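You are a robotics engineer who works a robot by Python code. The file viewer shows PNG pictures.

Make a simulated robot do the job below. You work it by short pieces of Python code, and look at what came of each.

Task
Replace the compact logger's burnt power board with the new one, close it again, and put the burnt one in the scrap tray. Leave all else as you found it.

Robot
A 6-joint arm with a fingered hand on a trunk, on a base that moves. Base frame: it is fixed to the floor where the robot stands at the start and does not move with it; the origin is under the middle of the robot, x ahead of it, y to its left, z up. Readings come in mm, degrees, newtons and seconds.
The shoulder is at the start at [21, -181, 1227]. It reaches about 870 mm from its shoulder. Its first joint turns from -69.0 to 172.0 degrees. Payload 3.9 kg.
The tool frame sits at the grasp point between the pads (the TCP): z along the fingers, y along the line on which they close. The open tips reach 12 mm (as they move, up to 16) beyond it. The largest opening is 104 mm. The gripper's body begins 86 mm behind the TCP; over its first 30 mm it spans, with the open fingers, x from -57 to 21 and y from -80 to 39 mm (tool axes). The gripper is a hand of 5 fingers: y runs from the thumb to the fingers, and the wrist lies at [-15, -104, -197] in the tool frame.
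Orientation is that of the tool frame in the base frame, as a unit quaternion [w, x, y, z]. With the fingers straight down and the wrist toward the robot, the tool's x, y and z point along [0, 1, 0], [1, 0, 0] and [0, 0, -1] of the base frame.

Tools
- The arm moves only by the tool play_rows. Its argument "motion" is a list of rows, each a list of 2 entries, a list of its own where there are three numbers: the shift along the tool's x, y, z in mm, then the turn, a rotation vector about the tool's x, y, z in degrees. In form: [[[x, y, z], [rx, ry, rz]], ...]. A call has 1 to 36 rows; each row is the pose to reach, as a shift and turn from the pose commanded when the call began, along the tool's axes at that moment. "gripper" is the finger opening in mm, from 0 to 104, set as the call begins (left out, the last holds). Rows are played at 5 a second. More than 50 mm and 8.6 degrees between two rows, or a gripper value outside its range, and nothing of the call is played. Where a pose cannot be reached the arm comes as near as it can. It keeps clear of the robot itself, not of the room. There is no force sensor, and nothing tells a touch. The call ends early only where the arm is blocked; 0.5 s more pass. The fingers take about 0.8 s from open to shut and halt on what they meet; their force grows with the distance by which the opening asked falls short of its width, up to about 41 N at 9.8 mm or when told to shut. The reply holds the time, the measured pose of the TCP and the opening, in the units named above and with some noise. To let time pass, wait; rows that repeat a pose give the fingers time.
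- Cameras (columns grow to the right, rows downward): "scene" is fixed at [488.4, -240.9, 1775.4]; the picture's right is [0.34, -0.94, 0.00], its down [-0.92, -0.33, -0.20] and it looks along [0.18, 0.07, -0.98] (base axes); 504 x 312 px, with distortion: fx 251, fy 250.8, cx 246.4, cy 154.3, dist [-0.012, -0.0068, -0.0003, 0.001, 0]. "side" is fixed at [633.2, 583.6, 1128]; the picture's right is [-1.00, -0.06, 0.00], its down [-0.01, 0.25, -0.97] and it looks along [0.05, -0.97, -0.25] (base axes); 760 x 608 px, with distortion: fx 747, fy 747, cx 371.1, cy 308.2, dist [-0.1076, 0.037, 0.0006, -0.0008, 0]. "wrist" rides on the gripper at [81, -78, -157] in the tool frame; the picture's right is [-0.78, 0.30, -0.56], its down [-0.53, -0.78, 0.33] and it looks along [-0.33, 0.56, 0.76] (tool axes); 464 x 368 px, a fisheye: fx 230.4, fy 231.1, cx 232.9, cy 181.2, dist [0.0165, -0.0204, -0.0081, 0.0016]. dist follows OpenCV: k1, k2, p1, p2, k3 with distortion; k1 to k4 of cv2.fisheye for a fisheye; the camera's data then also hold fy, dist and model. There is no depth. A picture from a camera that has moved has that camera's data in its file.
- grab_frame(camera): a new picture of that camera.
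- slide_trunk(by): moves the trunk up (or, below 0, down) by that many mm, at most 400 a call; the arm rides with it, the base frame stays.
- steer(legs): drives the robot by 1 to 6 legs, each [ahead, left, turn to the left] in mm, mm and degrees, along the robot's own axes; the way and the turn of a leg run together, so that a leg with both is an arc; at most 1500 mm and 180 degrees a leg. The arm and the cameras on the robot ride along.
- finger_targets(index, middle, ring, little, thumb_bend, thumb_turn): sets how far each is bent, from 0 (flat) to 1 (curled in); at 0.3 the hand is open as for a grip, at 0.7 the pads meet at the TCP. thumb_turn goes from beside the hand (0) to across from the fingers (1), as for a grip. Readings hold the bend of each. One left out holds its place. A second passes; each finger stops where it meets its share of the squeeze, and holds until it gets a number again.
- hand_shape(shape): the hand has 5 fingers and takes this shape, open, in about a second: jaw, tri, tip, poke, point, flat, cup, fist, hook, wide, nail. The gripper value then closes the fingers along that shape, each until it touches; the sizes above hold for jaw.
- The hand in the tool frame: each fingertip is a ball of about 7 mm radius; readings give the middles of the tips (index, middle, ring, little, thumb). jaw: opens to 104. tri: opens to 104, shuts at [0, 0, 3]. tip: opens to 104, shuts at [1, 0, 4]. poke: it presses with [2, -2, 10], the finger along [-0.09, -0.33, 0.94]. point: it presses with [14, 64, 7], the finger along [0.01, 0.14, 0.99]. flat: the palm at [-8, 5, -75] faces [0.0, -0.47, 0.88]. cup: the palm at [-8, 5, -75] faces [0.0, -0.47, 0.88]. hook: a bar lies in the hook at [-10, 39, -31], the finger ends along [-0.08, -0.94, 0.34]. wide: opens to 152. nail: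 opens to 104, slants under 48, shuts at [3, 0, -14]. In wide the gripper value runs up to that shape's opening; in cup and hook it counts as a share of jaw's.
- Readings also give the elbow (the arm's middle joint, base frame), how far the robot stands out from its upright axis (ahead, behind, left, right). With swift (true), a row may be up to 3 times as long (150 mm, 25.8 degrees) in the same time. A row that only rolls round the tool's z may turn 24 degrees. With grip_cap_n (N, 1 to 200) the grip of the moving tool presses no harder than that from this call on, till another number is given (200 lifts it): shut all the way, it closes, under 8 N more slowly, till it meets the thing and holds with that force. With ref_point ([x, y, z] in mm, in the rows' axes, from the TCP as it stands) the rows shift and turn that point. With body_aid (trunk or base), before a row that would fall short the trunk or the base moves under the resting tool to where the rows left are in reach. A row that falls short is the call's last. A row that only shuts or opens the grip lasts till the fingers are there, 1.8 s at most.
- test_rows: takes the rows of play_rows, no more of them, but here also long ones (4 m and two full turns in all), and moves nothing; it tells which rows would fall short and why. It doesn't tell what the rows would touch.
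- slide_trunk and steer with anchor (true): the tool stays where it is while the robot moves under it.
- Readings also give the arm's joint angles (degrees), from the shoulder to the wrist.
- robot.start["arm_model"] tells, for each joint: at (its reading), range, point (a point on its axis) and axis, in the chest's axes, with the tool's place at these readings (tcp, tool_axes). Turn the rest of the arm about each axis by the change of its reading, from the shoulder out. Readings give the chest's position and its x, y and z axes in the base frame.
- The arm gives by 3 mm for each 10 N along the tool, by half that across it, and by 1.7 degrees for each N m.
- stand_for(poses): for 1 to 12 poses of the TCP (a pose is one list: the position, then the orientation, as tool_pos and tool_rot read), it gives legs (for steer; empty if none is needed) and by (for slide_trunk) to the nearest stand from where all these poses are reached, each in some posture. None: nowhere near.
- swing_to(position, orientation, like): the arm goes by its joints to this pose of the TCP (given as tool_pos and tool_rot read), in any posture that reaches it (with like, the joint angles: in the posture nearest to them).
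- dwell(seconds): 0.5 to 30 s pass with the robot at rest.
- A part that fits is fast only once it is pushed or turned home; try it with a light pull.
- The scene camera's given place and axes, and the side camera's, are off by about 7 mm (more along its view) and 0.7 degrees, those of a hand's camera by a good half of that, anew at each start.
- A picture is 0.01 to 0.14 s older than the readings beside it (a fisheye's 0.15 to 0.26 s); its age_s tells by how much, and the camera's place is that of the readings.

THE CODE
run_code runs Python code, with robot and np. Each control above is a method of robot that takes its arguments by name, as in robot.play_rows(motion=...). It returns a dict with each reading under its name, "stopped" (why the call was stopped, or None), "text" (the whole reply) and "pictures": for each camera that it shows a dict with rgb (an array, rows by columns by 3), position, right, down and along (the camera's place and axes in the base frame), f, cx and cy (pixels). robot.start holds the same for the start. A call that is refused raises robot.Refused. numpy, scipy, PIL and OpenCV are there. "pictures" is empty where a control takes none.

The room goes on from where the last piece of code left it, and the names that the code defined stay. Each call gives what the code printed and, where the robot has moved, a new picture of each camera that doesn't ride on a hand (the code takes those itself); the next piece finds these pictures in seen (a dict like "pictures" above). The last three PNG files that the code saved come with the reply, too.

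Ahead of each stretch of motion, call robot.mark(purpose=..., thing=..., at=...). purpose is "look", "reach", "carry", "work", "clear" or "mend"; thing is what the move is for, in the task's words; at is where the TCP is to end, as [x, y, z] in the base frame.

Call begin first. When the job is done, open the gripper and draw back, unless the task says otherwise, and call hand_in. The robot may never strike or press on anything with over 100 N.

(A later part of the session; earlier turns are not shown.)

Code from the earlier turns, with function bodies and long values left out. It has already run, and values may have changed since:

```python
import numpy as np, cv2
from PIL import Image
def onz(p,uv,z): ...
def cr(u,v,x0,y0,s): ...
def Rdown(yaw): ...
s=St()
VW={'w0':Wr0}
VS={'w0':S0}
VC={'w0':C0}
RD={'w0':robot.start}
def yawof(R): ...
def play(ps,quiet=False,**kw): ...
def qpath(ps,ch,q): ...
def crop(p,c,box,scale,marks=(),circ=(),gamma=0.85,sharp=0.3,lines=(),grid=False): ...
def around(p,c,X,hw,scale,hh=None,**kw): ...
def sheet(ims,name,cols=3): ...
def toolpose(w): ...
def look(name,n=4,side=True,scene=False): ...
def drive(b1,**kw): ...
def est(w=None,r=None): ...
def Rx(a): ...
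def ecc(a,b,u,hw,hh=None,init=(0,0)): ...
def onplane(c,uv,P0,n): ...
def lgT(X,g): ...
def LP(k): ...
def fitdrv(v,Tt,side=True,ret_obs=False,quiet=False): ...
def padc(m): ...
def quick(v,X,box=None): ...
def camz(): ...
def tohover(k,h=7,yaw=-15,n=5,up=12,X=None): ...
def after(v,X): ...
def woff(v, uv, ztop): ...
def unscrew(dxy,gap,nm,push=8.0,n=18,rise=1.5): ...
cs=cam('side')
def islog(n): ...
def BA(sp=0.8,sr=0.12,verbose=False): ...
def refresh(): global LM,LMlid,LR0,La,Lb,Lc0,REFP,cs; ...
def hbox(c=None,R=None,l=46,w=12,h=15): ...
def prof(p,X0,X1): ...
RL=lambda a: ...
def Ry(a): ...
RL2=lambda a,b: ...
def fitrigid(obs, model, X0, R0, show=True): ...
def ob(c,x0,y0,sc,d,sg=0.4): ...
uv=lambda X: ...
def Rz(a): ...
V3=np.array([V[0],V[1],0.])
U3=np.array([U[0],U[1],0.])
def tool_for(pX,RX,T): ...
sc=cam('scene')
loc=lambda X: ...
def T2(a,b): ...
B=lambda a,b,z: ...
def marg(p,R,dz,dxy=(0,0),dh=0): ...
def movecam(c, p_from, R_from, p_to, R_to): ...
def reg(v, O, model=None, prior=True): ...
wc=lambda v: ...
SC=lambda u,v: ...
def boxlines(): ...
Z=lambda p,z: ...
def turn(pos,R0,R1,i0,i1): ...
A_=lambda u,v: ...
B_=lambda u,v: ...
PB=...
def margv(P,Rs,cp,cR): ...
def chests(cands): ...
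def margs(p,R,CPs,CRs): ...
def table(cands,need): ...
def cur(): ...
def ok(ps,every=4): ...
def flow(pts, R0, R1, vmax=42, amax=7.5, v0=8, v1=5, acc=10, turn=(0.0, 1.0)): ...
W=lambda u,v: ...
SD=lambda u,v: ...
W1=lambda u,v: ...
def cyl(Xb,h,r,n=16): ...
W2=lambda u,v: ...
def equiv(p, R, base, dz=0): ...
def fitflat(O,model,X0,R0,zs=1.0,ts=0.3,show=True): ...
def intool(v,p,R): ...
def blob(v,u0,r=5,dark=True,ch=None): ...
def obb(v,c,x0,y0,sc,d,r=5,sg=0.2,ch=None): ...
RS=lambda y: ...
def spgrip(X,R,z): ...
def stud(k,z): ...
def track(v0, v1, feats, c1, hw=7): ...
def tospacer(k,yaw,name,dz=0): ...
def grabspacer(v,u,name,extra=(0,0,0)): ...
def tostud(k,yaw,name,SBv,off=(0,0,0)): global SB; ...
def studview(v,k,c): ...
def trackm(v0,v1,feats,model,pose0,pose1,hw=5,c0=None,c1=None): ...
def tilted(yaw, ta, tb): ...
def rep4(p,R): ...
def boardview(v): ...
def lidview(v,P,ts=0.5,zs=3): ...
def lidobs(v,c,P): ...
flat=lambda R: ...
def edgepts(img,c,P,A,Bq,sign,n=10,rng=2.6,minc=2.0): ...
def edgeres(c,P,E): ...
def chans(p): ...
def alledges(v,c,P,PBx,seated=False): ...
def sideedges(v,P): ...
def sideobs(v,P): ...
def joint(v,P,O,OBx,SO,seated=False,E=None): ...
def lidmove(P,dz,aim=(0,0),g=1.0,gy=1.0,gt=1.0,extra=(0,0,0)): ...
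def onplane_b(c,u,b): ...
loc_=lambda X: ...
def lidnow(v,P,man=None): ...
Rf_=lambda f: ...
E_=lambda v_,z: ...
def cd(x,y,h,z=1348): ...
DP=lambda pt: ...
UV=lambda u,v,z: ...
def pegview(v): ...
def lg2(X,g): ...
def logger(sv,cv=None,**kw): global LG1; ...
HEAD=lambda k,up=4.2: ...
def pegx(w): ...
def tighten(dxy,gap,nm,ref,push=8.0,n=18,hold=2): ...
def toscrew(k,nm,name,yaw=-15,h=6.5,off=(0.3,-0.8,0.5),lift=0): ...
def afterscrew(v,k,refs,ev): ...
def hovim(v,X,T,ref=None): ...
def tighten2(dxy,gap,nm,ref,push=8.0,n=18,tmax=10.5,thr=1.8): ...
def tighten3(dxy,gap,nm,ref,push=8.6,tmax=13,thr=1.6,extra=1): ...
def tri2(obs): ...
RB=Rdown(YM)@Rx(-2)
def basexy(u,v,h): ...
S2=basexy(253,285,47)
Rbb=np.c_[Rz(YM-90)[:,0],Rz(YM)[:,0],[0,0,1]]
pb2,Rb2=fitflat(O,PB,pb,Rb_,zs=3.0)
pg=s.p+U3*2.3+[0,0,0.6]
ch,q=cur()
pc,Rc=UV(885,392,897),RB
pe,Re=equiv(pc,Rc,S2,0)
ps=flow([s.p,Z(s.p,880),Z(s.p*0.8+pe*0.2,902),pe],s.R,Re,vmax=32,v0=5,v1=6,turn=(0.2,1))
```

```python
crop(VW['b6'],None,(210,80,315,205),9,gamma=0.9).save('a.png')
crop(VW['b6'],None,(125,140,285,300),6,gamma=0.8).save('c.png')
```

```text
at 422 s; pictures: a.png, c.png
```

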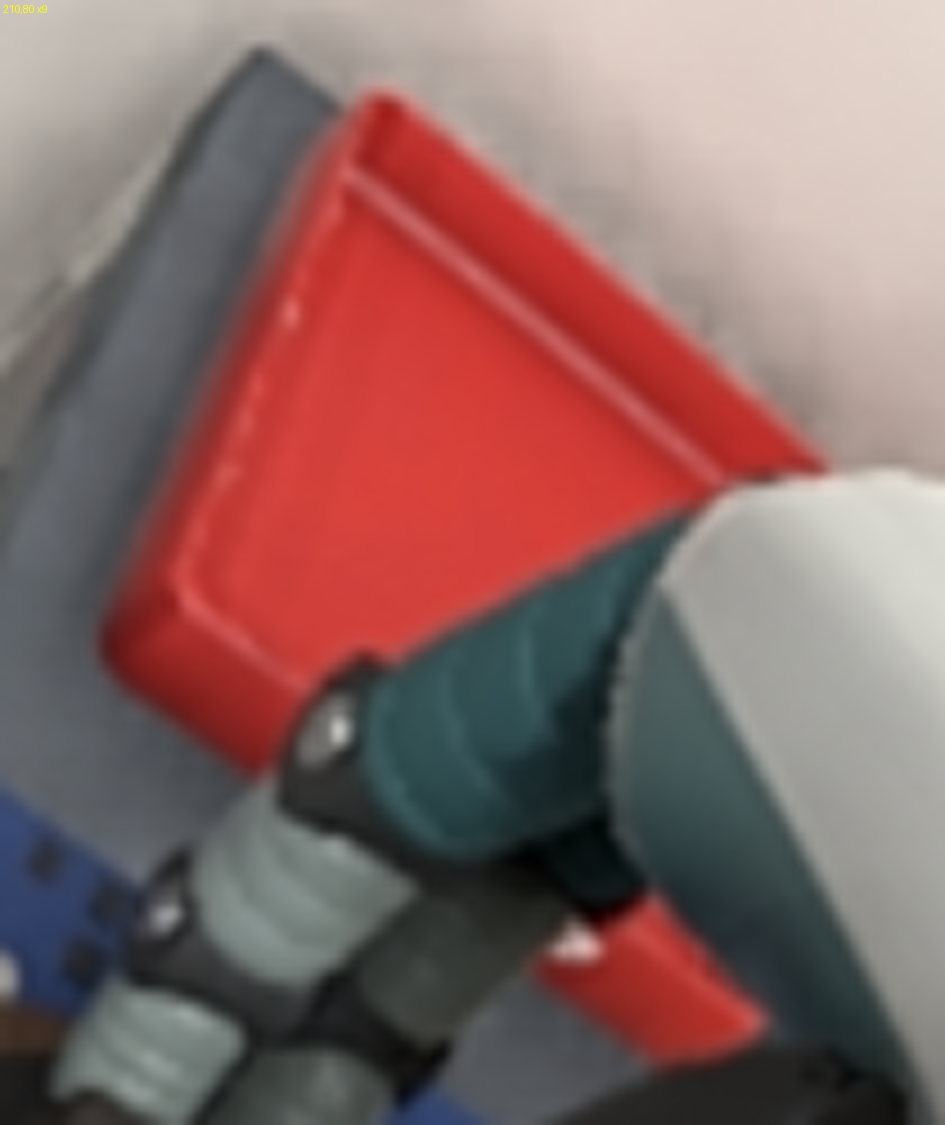

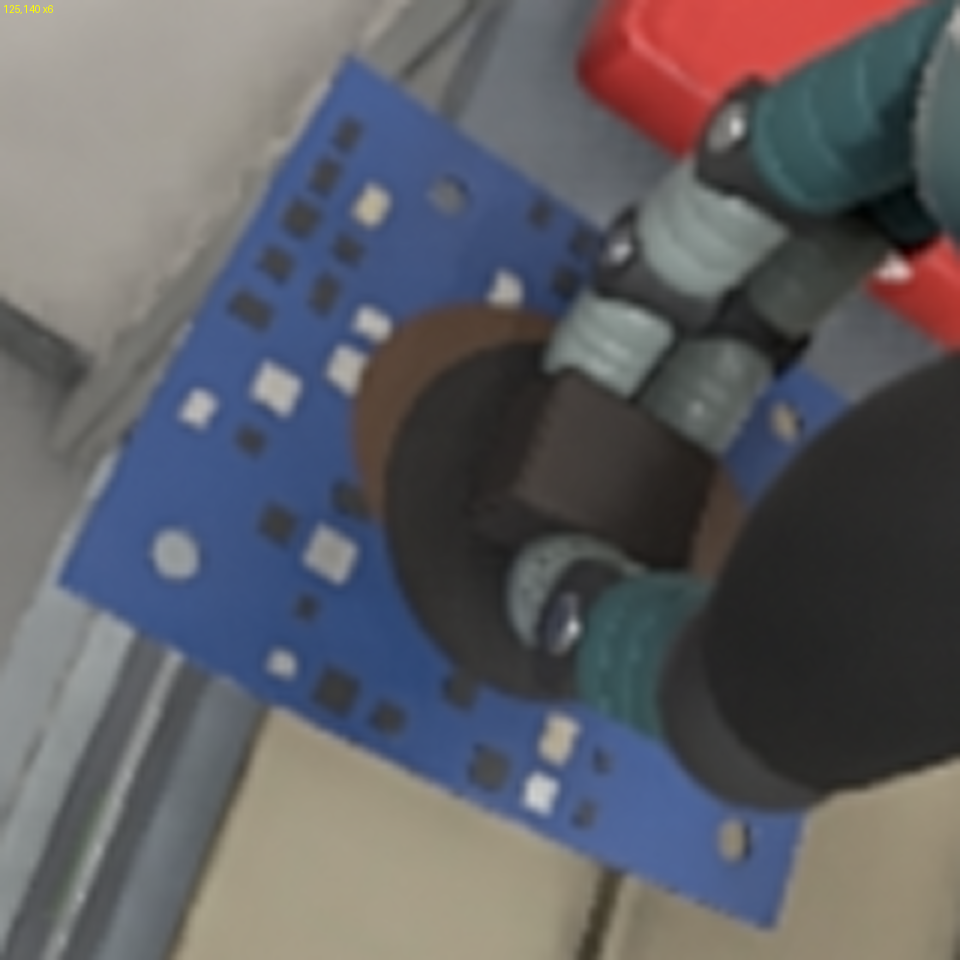

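```python
cw=wc('b6'); p,R=toolpose('b6')
O=ob(cw,125,140,6,{'BR':(350,54),'FR':(54,581),'FL':(774,932),'hBR':(449,194),'hBL':(787,423),'hFR':(176,555),'hFL':(735,841)})
pbh,Rbh=fitflat(O,PB,p+[0,0,-13],Rbb,zs=5,ts=4)
TB=(R.T@(pbh-p),R.T@Rbh); print('board in tool',TB[0],'normal',Rbh[:,2],'yaw',np.degrees(np.arctan2(Rbh[1,1],Rbh[0,1])))
for nm,px,z in [('A rim outer',(372,82),845),('back rim',(600,268),845),('back rim2',(825,462),845),('B foot',(96,652),822.5),('front foot',(255,780),822.5),('front foot2',(535,970),822.5),('front foot3',(655,1062),822.5),('B rim mid',(172,588),845),('front rim',(290,685),845),('front rim2',(762,1025),845),('left rim',(290,315),845),('left rim2',(235,460),845),('floor far-left',(343,172),824.5),('floor back',(720,480),824.5),('table corner',(262,45),822.5)]:
    X=onz(cw,cr(*px,210,80,9),z)[0]; print(nm,uv(X))
for z in (845,):
  for nm,px in [('A',(508,172)),('B',(294,388)),('C',(510,570))]:
    X=onz(sc,cr(*px,215,5,9),z)[0]; print(nm,uv(X))
sheet([crop(VC[v],None,(235,12,305,80),12,gamma=0.8) for v in ['w0']],'a.png',1)
```

```text
pos [972.1  33.4 880.7] rot [ 0.03 -1.02 -0.62] res {'BR': [-0.1, -0.2], 'FR': [-0.0, 0.1], 'FL': [0.1, 0.0], 'hBR': [0.1, 0.3], 'hBL': [0.1, 0.2], 'hFR': [0.0, -0.2], 'hFL': [-0.1, -0.2]}
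board in tool [ 1.21  0.14 13.98] normal [-0.02 -0.    1.  ] yaw -22.02000945071633
A rim outer [1154.6  401.2  845. ]
back rim [1156.6  342.   845. ]
back rim2 [1159.6  276.   845. ]
B foot [1013.1  396.5  822.5]
front foot [1010.8  364.9  822.5]
front foot2 [1013.2  305.7  822.5]
front foot3 [1012.5  276.7  822.5]
B rim mid [1010.9  397.1  845. ]
front rim [1009.4  374.8  845. ]
front rim2 [1012.7  274.2  845. ]
left rim [1078.7  397.2  845. ]
left rim2 [1041.2  396.   845. ]
floor far-left [1154.9  392.3  824.5]
floor back [1158.5  287.1  824.5]
table corner [1176.7  418.7  822.5]
A [1164.4  378.7  845. ]
B [1012.7  378.3  845. ]
C [1008.7  244.   845. ]
at 422 s; pictures: a.png
```

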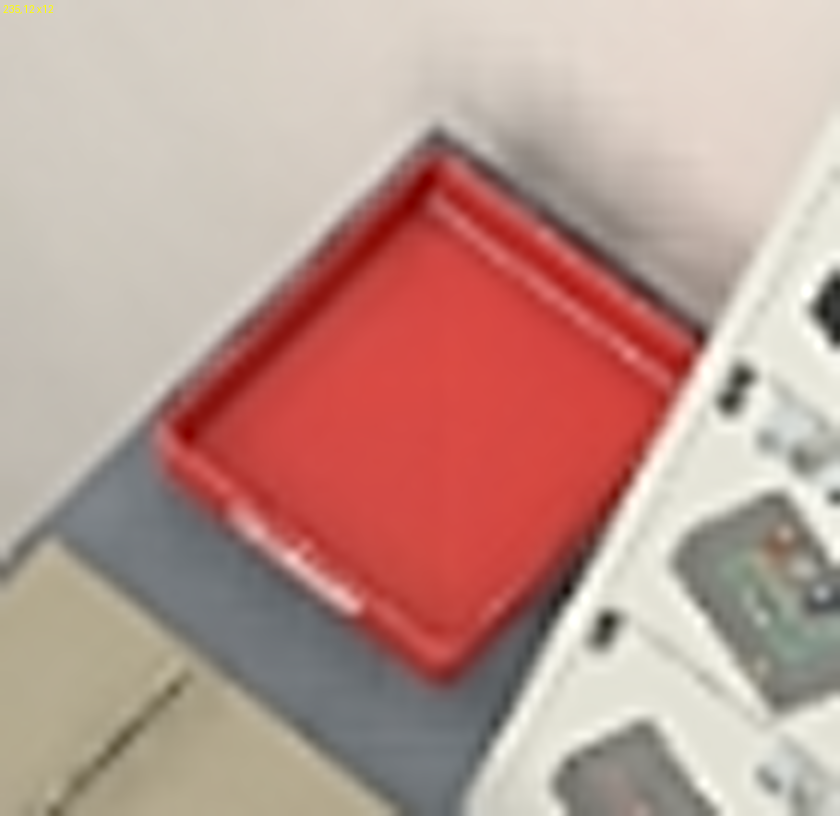

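```python
pm,Rm=est(VW['b6'],RD['b6']); err=pm-s.p; print(err)
yt=-20.6; Rt=np.c_[Rz(yt-90)[:,0],Rz(yt)[:,0],[0,0,1]]@TB[1].T
pt=UV(1079,323,855.5)-Rt@TB[0]-err
ps=flow([s.p,Z(s.p*0.35+pt*0.65,900),Z(pt,892),pt],s.R,Rt,vmax=32,v0=7,v1=4,turn=(0,0.8))
print([uv(p+err).round().tolist() for p,R in ps])
if ok(ps+[(pt-[0,0,30],Rt)]):
    robot.mark(purpose='carry',thing='burnt power board to the scrap tray',at=(pt+err-[0,0,28]).round(1).tolist())
    r=play(ps+[ps[-1]]); look('b7',8,True,True)
    crop(VW['b7'],None,(90,100,330,340),4,gamma=0.8).save('a.png')
    crop(VS['b7'],None,(0,330,110,430),8,gamma=0.8).save('c.png')
```

```text
[ 1.22  5.83 -1.77]
[[900.0, 386.0, 896.0], [919.0, 379.0, 896.0], [945.0, 370.0, 896.0], [972.0, 360.0, 895.0], [1000.0, 350.0, 894.0], [1028.0, 340.0, 892.0], [1050.0, 332.0, 888.0], [1067.0, 326.0, 882.0], [1076.0, 323.0, 876.0], [1078.0, 322.0, 870.0]]
min margin 24 end q [ 14.  47.  39.  20. -38.  48.] max dq 11.0 every row is in reach
t 425.0 stop None pos [1119.5 -100.1  871.1] err [-0.37  5.79 -0.15] rerr [-0.12 -0.23 -0.04] yaw -20.0 w 20.4 q [5.5, 50.8, 0.0, 53.6, 20.7, -45.6, 55.8]
b7 tool [1119.26  -99.3   870.75] minus cmd [-0.61  6.59 -0.5 ] [-0.01 -0.3   0.01]
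at 425 s; pictures: scene, side, a.png, c.png
```

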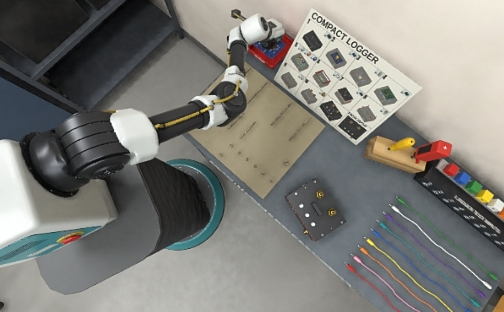

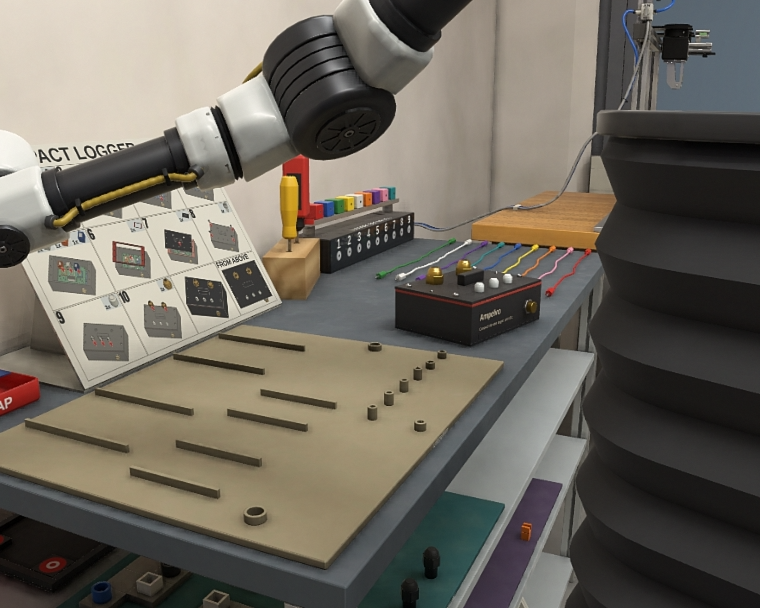

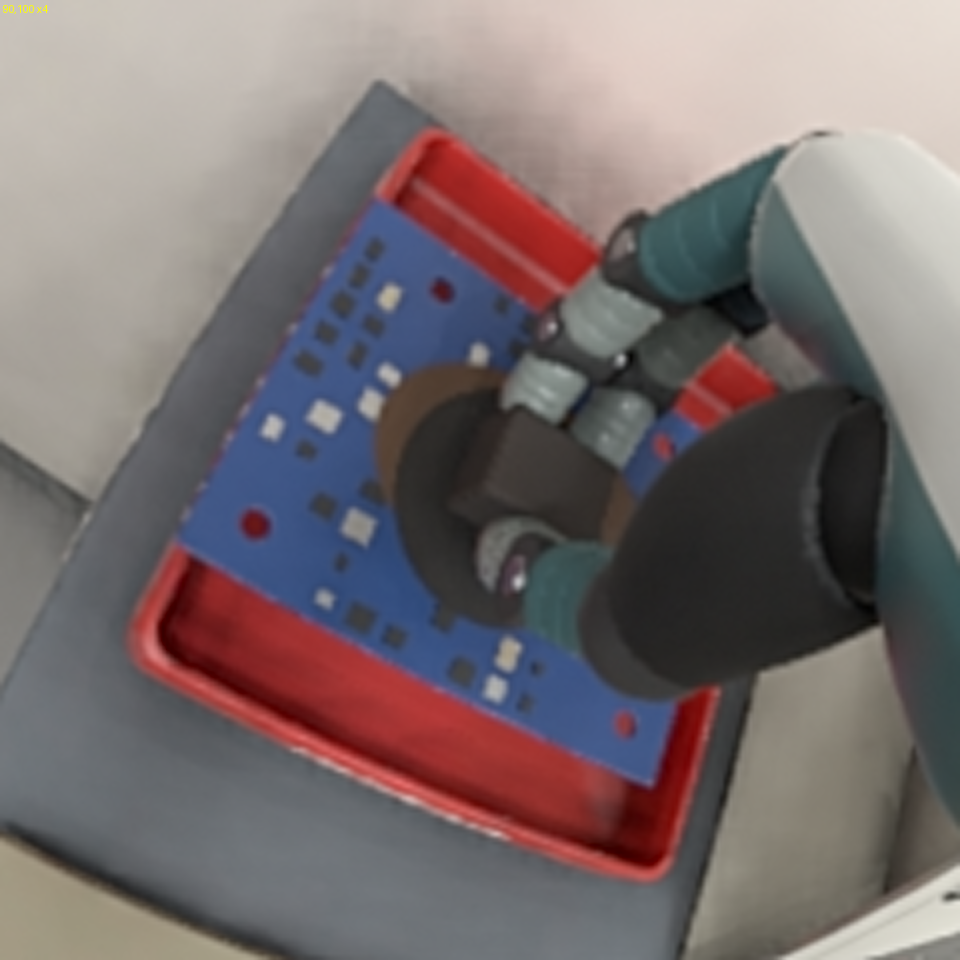

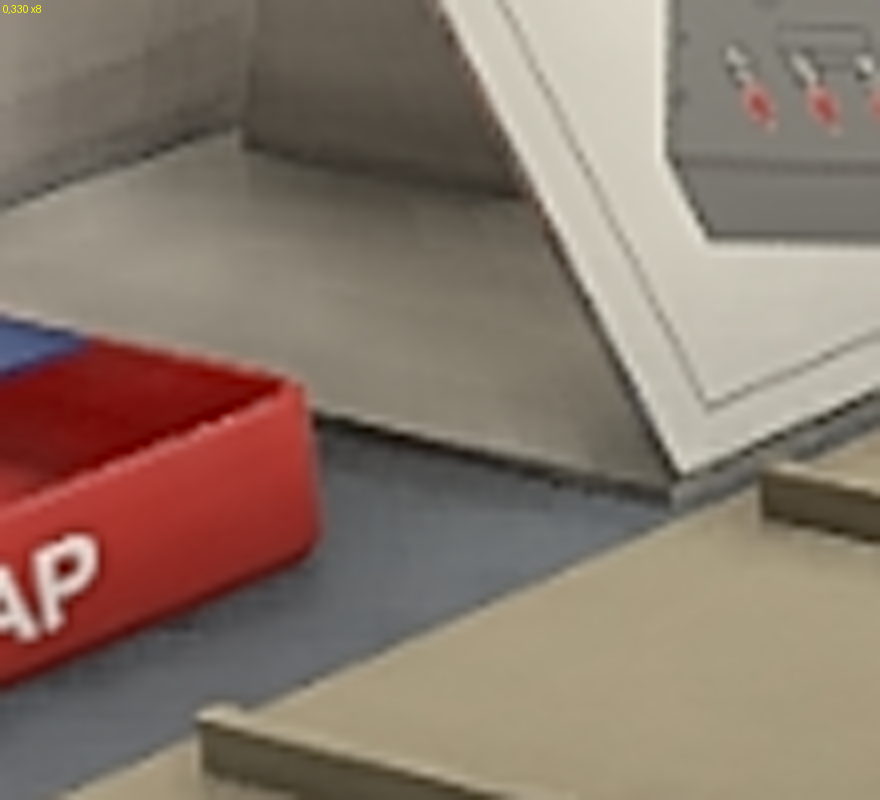

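```python
cw=wc('b7'); p,R=toolpose('b7')
O=ob(cw,90,100,4,{'BR':(377,198),'FR':(176,541),'FL':(652,788),'hBR':(442,290),'hBL':(665,445),'hFR':(255,524),'hFL':(626,725)})
pbh,Rbh=fitflat(O,PB,p+R@TB[0],R@TB[1],zs=5,ts=4); print(uv(pbh),Rbh[:,2],[uv(pbh+Rbh@np.array(PB[k])) for k in ('BR','FR','FL','BL')])
pts7=[('A outer',(425,120)),('left outer',(375,195)),('left outer2',(172,545)),('B outer',(120,650)),('left inner',(190,556)),('B inner',(152,640)),('front inner',(400,775)),('front outer',(400,790)),('C inner',(660,872)),('C outer',(672,890)),('right inner',(706,692)),('right outer',(718,692)),('back outer',(600,250)),('back outer2',(775,378))]
for z in (845,850,855):
    print(z,[(nm,uv(onz(cw,cr(*px,90,100,4),z)[0])[:2].tolist()) for nm,px in pts7])
c6=wc('b6')
for nm,a,b in [('A',(372,82),(425,120)),('table corner',(262,45),(380,76)),('floor far-left',(343,172),(412,180)),('B rim',(170,588),(135,645))]:
    X,e=tri2([(c6,np.array(cr(*a,210,80,9))),(cw,np.array(cr(*b,90,100,4)))]); print(nm,uv(X),e)
X,e=tri2([(cw,np.array(cr(665,880,90,100,4))),(cs,np.array(cr(298,382,0,330,8)))]); print('C rim',uv(X),e)
X,e=tri2([(cw,np.array(cr(652,788,90,100,4))),(cs,np.array(cr(95,338,0,330,8)))]); print('board corner',uv(X),e)
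print(uv(c6['position']),uv(cw['position']))
```

```text
pos [1119.8  -98.3  856.5] rot [-0.01  0.44 -1.25] res {'BR': [-0.0, -0.4], 'FR': [-0.6, -0.1], 'FL': [0.0, -0.3], 'hBR': [-0.0, 0.5], 'hBL': [0.1, 0.8], 'hFR': [0.2, 0.1], 'hFL': [0.0, -0.2]}
[1076.7  323.   856.5] [0. 0. 1.] [array([1121.7,  380.8,  856.4]), array([1032. ,  381. ,  856.5]), array([1031.8,  265.2,  856.7]), array([1121.4,  265. ,  856.5])]
845 [('A outer', [1160.0, 380.1]), ('left outer', [1130.4, 380.3]), ('left outer2', [1033.7, 379.9]), ('B outer', [1010.8, 379.4]), ('left inner', [1033.7, 375.8]), ('B inner', [1015.6, 374.9]), ('front inner', [1014.1, 318.2]), ('front outer', [1011.2, 317.0]), ('C inner', [1015.1, 246.0]), ('C outer', [1011.7, 240.7]), ('right inner', [1062.9, 247.6]), ('right outer', [1064.4, 243.7]), ('back outer', [1160.6, 320.2]), ('back outer2', [1163.2, 250.0])]
850 [('A outer', [1155.3, 380.5]), ('left outer', [1126.5, 380.8]), ('left outer2', [1032.6, 380.3]), ('B outer', [1010.3, 379.9]), ('left inner', [1032.6, 376.3]), ('B inner', [1015.0, 375.5]), ('front inner', [1013.5, 320.4]), ('front outer', [1010.7, 319.2]), ('C inner', [1014.5, 250.2]), ('C outer', [1011.2, 245.1]), ('right inner', [1061.0, 251.8]), ('right outer', [1062.4, 248.0]), ('back outer', [1155.9, 322.3]), ('back outer2', [1158.4, 254.1])]
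855 [('A outer', [1150.6, 381.0]), ('left outer', [1122.7, 381.2]), ('left outer2', [1031.5, 380.8]), ('B outer', [1009.8, 380.3]), ('left inner', [1031.5, 376.9]), ('B inner', [1014.4, 376.1]), ('front inner', [1012.9, 322.6]), ('front outer', [1010.2, 321.5]), ('C inner', [1013.9, 254.5]), ('C outer', [1010.7, 249.4]), ('right inner', [1059.0, 256.0]), ('right outer', [1060.5, 252.3]), ('back outer', [1151.3, 324.4]), ('back outer2', [1153.7, 258.2])]
A [1181.2  387.   826.5] [array([2.79, 4.08]), array([-4.52, -6.48])]
table corner [1215.1  405.1  795.2] [array([2.21, 3.86]), array([-3.41, -5.76])]
floor far-left [1172.7  379.2  810.5] [array([3. , 3.9]), array([-4.74, -6.1 ])]
B rim [1016.1  385.7  838. ] [array([5.16, 4.87]), array([-8.86, -8.49])]
C rim [1013.7  249.   848.5] [array([-1.55, -1.04]), array([ 1.24, -1.21])]
board corner [1031.7  266.8  857.1] [array([-1.01, -0.77]), array([ 0.88, -0.72])]
[ 807.4  464.9 1046.8] [ 993.7  396.1 1023.4]
at 425 s; pictures: none, as the robot has not moved
```

```python
p0=s.p.copy(); R=s.R.copy(); d=-10.3*V3+3.0*U3
ps=[(p0+d*0.45,R),(p0+d*0.9,R),(p0+d+[0,0,-1.5],R)]+[(p0+d+[0,0,z],R) for z in (-6,-13,-20,-25,-27.5)]
e0=np.array(s.last['tool_pos'])-s.p
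if ok(ps):
    robot.mark(purpose='carry',thing='burnt power board into the scrap tray',at=(ps[-1][0]+e0).round(1).tolist())
    r=play(ps+[ps[-1]]); look('b8',8,True,True)
    crop(VW['b8'],None,(90,100,330,340),4,gamma=0.8).save('a.png')
    crop(VS['b8'],None,(0,330,110,430),8,gamma=0.8).save('c.png')
```

```text
min margin 25 end q [ 13.  48.  40.  21. -38.  48.] max dq 3.0 every row is in reach
t 426.9 stop None pos [1118.  -111.2  843.3] err [-0.85  5.37 -0.45] rerr [-0.12 -0.23 -0.04] yaw -20.0 w 20.4 q [10.1, 48.0, 0.0, 44.0, 19.5, -39.8, 51.3]
b8 tool [1119.91 -111.96  844.97] minus cmd [1.06 4.61 1.22] [-0.13 -0.32 -0.05]
at 427 s; pictures: scene, side, a.png, c.png
```

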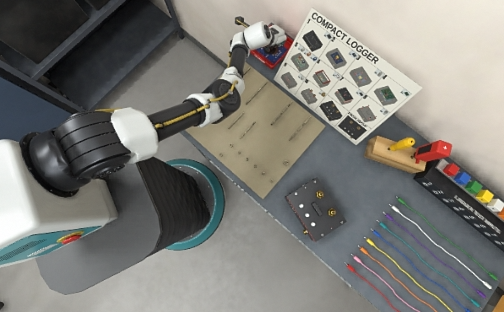

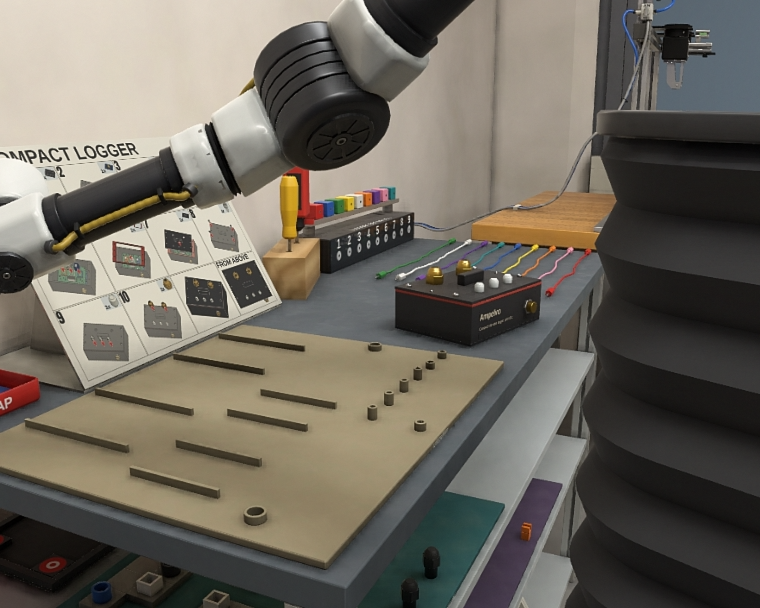

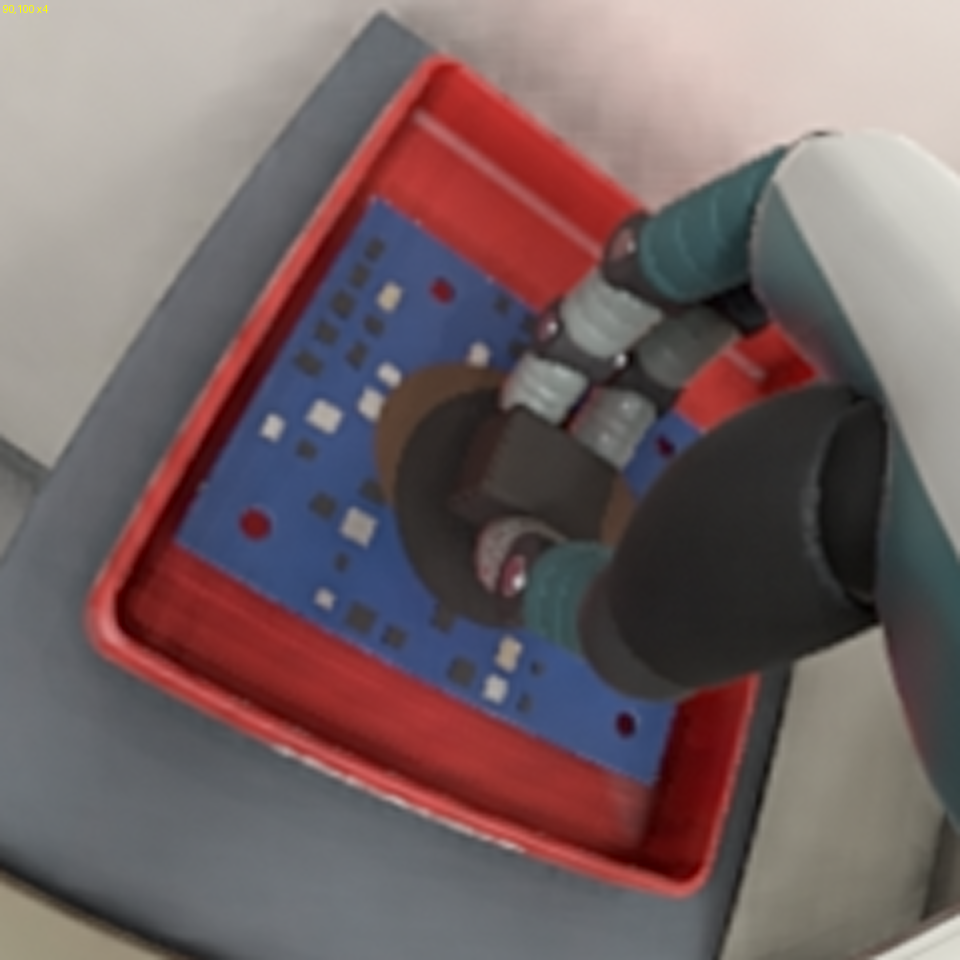

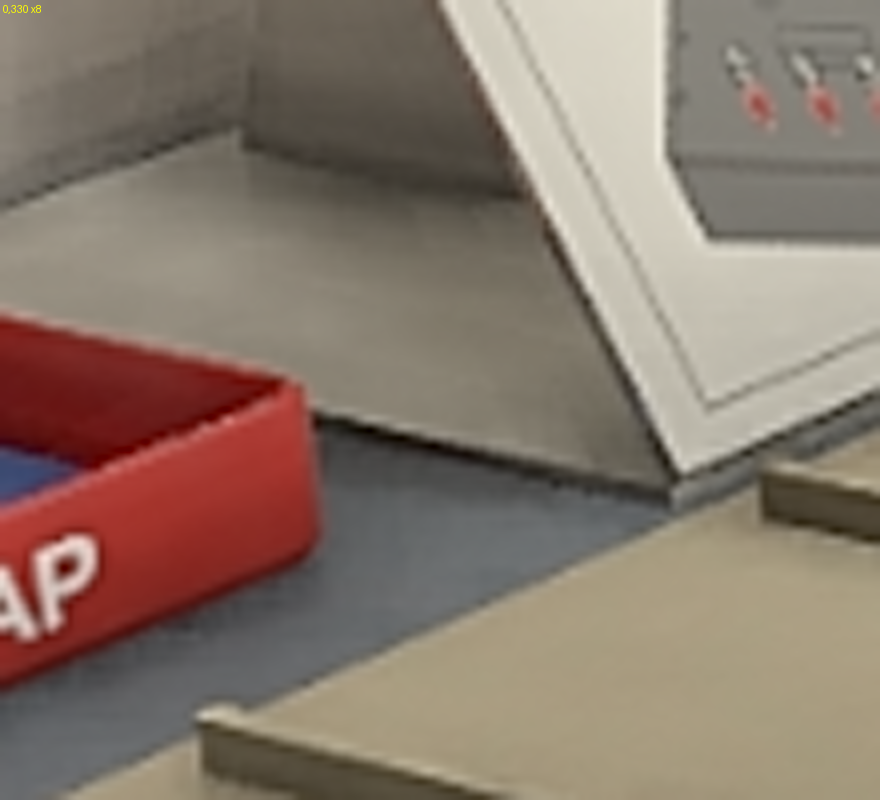

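```python
p0=s.p.copy(); R=s.R.copy()
r=play([(p0+[0,0,-2.2],R),(p0+[0,0,-4.0],R)])
pa=s.p.copy(); e0=np.array(r['tool_pos'])-s.p
pe=UV(900,395,960)-e0; Re=Rdown(-12)@Rx(-2)
ps=[(pa,R)]+flow([pa,Z(pa,900),Z(pa*0.8+pe*0.2,945),pe],R,Re,vmax=38,v0=7,v1=6,turn=(0.2,1))
print([uv(p+e0).round().tolist() for p,R_ in ps])
if ok(ps):
    robot.mark(purpose='clear',thing='burnt power board in the scrap tray',at=(pe+e0).round(1).tolist())
    r=play(ps,gripper=40); look('b9',8,True,True)
    Image.fromarray(np.clip((VW['b9']['f32']/255)**0.8*255,0,255).astype(np.uint8)).resize((1160,920),Image.BICUBIC).save('a.png')
    sheet([crop(VC[v],None,(235,12,305,80),9,gamma=0.8) for v in ['w0','b9']],'c.png',2)
```

```text
t 427.6 stop None pos [1120.3 -112.1  841.1] err [1.45 4.47 1.35] rerr [-0.05 -0.32  0.05] yaw -19.9 w 20.4 q [11.5, 47.5, 0.0, 42.0, 19.2, -38.8, 50.3]
[[1082.0, 310.0, 841.0], [1082.0, 311.0, 852.0], [1079.0, 312.0, 870.0], [1068.0, 317.0, 895.0], [1046.0, 327.0, 918.0], [1018.0, 340.0, 934.0], [988.0, 354.0, 945.0], [960.0, 367.0, 952.0], [937.0, 378.0, 956.0], [920.0, 386.0, 958.0], [907.0, 392.0, 959.0], [900.0, 395.0, 960.0]]
min margin -41 end q [-51.  94. 111.  22. -54. 122.] max dq 25.0 would fall short: row 7, 8, 9, 10, 11, 12 (row 7: the arm can't take that pose from this posture; short by 6.0 mm and 0.0 degrees; no clear posture reaches the
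at 428 s; pictures: scene, side
```

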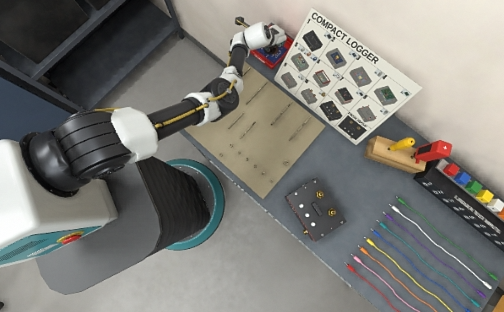

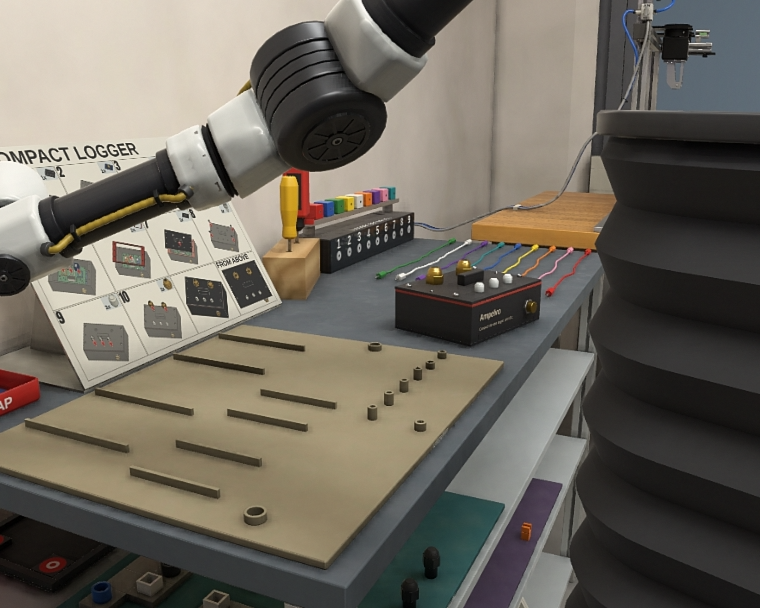

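```python
ch,q=cur(); best=None
for (u_,v_,z_,yw) in [(900,450,930,-25),(880,480,940,-20),(920,430,925,-25),(940,440,940,-28),(900,420,915,-25)]:
    pe=UV(u_,v_,z_)-e0; Re=Rdown(yw)@Rx(-2)
    ps=[(pa,R)]+flow([pa,Z(pa,895),Z(pa*0.75+pe*0.25,912),pe],R,Re,vmax=36,v0=7,v1=6,turn=(0.2,1))
    o=qpath(ps,ch,q); m=min(b[1] for b in o[4:]); dq=np.abs(np.diff(np.array([b[0] for b in o]),axis=0)).max(); print((u_,v_,z_,yw),m,dq)
    if best is None or (m>=28 and best[0]<28): best=(m,ps,pe)
m,ps,pe=best; print([uv(p+e0).round().tolist() for p,R_ in ps])
if ok(ps):
    robot.mark(purpose='clear',thing='burnt power board in the scrap tray',at=(pe+e0).round(1).tolist())
    r=play(ps,gripper=40); look('b9',8,True,True)
    Image.fromarray(np.clip((VW['b9']['f32']/255)**0.8*255,0,255).astype(np.uint8)).resize((1160,920),Image.BICUBIC).save('a.png')
    sheet([crop(VC[v],None,(235,12,305,80),9,gamma=0.8) for v in ['w0','b9']],'c.png',2)
```

```text
(900, 450, 930, -25) 31 11.0
(880, 480, 940, -20) 30 11.0
(920, 430, 925, -25) 35 12.0
(940, 440, 940, -28) 33 10.0
(900, 420, 915, -25) 35 12.0
[[1082.0, 310.0, 841.0], [1082.0, 311.0, 852.0], [1076.0, 315.0, 871.0], [1059.0, 328.0, 890.0], [1034.0, 347.0, 904.0], [1008.0, 367.0, 912.0], [982.0, 388.0, 918.0], [956.0, 407.0, 922.0], [934.0, 424.0, 926.0], [918.0, 436.0, 928.0], [906.0, 445.0, 929.0], [900.0, 450.0, 930.0]]
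min margin 23 end q [ -1.  38.  96.   1. -84.  77.] max dq 11.0 every row is in reach
t 431.8 stop None pos [1000.5   83.1  929.5] err [-0.65  2.52  0.85] rerr [ 0.03 -0.33  0.41] yaw -24.6 w 42.3 q [-1.2, 37.9, 0.0, 96.9, -0.2, -84.2, 76.3]
b9 tool [1000.46   84.11  928.33] minus cmd [-0.69  3.52 -0.32] [-0.   -0.34  0.35]
at 432 s; pictures: scene, side, a.png, c.png
```

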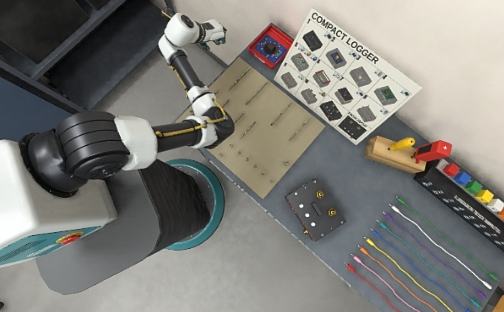

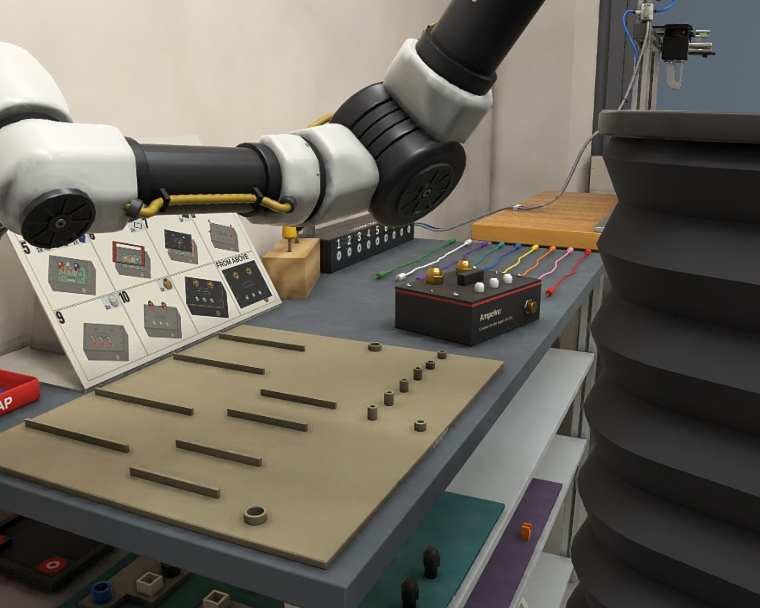

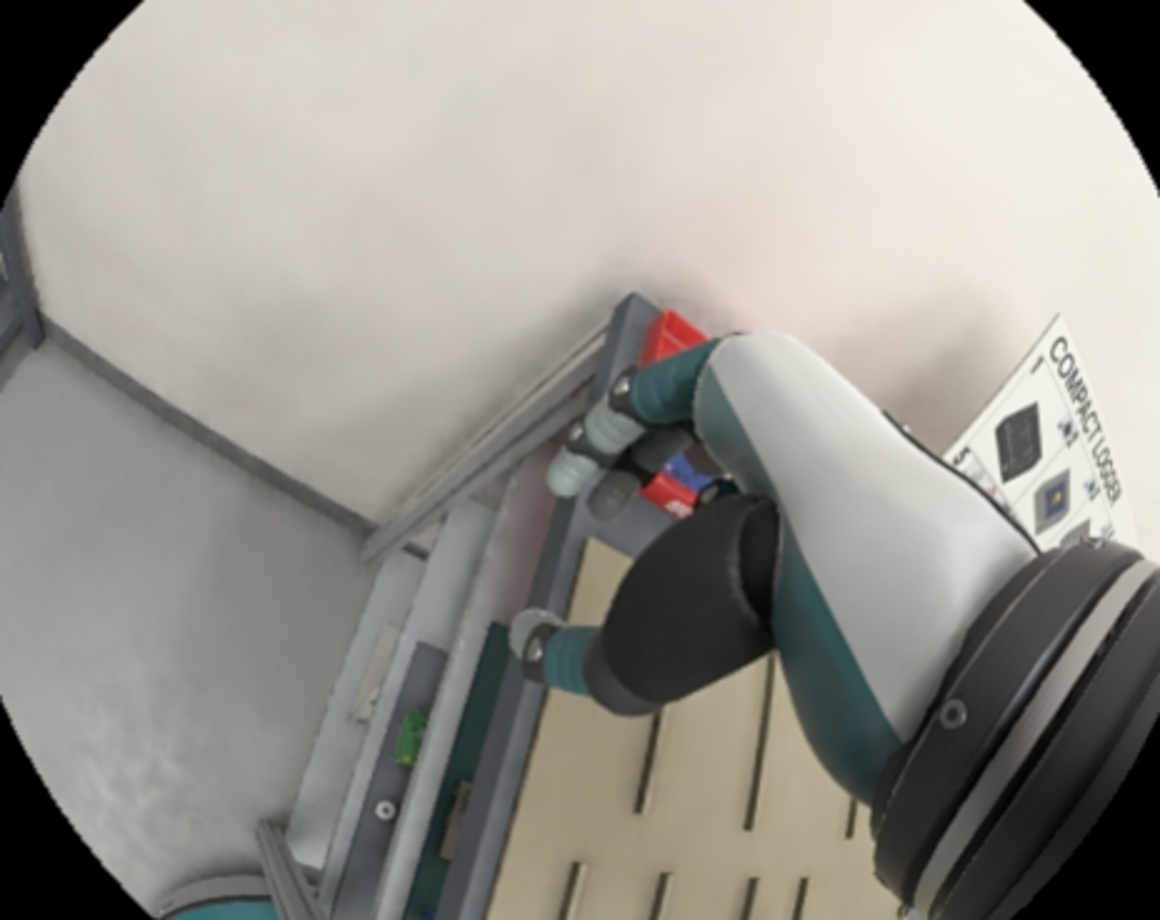

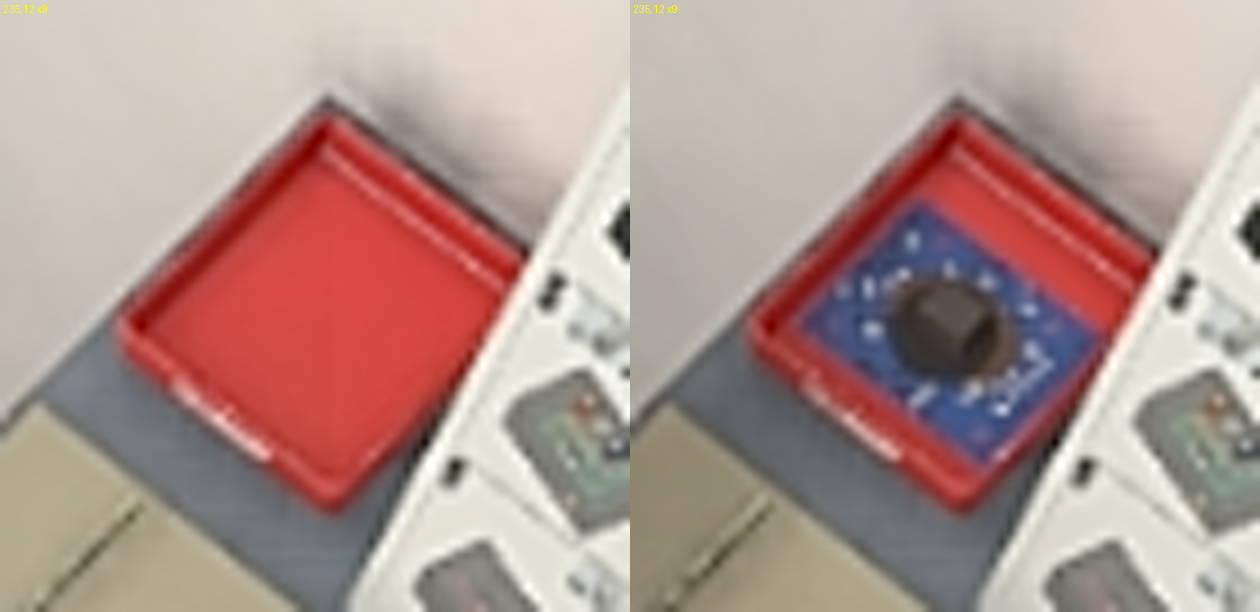

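```python
sheet([crop(VC[v],None,(165,0,504,312),3,gamma=0.8) for v in ['w0','b9']],'a.png',2)
sheet([crop(VS[v],None,(0,140,620,608),1.5,gamma=0.8) for v in ['w0','b9']],'c.png',2)
logger(VS['b9']); print(s.last['text'])
```

```text
Traceback (most recent call last):
  File "code283", line 3, in <module>
    logger(VS['b9']); print(s.last['text'])
    ~~~~~~^^^^^^^^^^
  File "code233", line 7, in logger
    a,b=gray(S1),gray(sv); O=[]
        ~~~~^^^^
  File "code51", line 3, in gray
    def gray(p): return (p['f32']@np.array([.4,.4,.2],np.float32)).astype(np.float32)
                         ~^^^^^^^
TypeError: list indices must be integers or slices, not str
at 432 s; pictures: c.png
```

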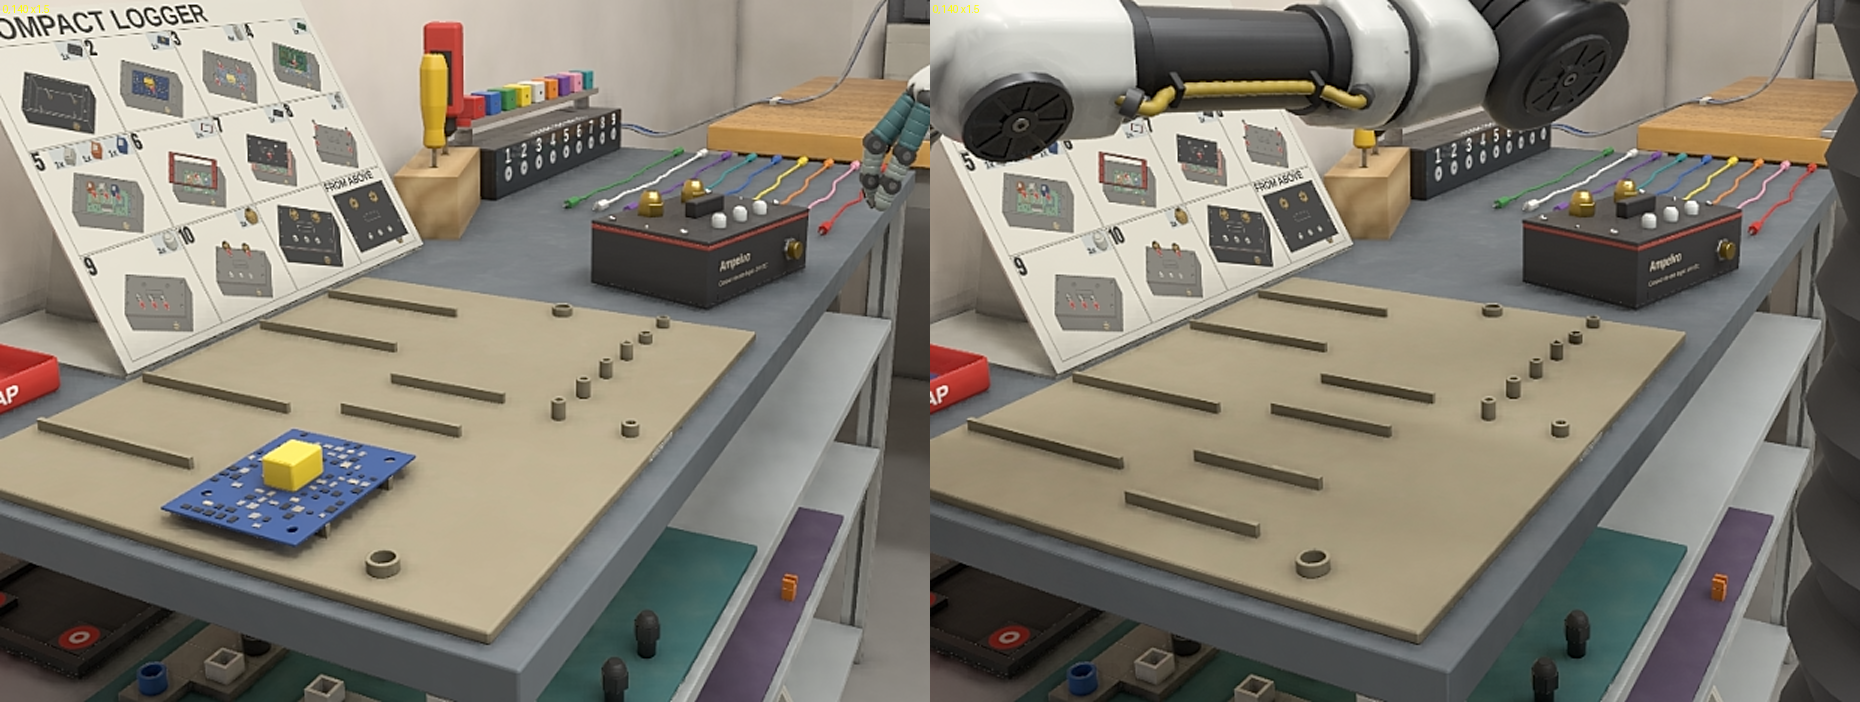

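```python
sheet([crop(VC[v],None,(165,0,504,312),2.5,gamma=0.8) for v in ['w0','b9']],'a.png',2)
print(s.last['width'],s.last['tool_pos'])
```

```text
42.3 [1000.5, 83.1, 929.5]
at 432 s; pictures: a.png
```

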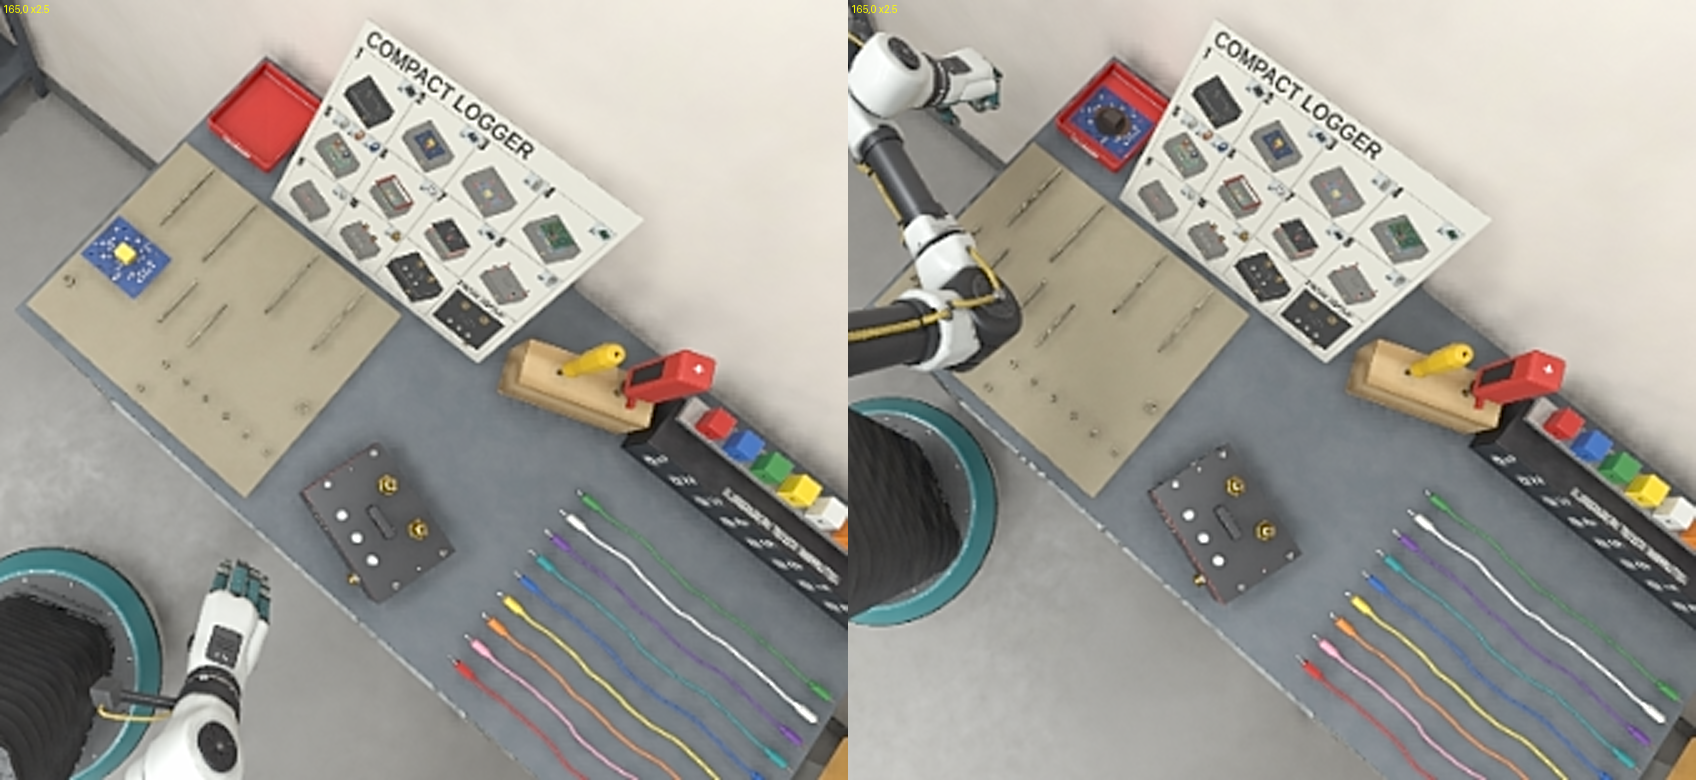

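Request:
hand_in()

```text
Handed in.
```

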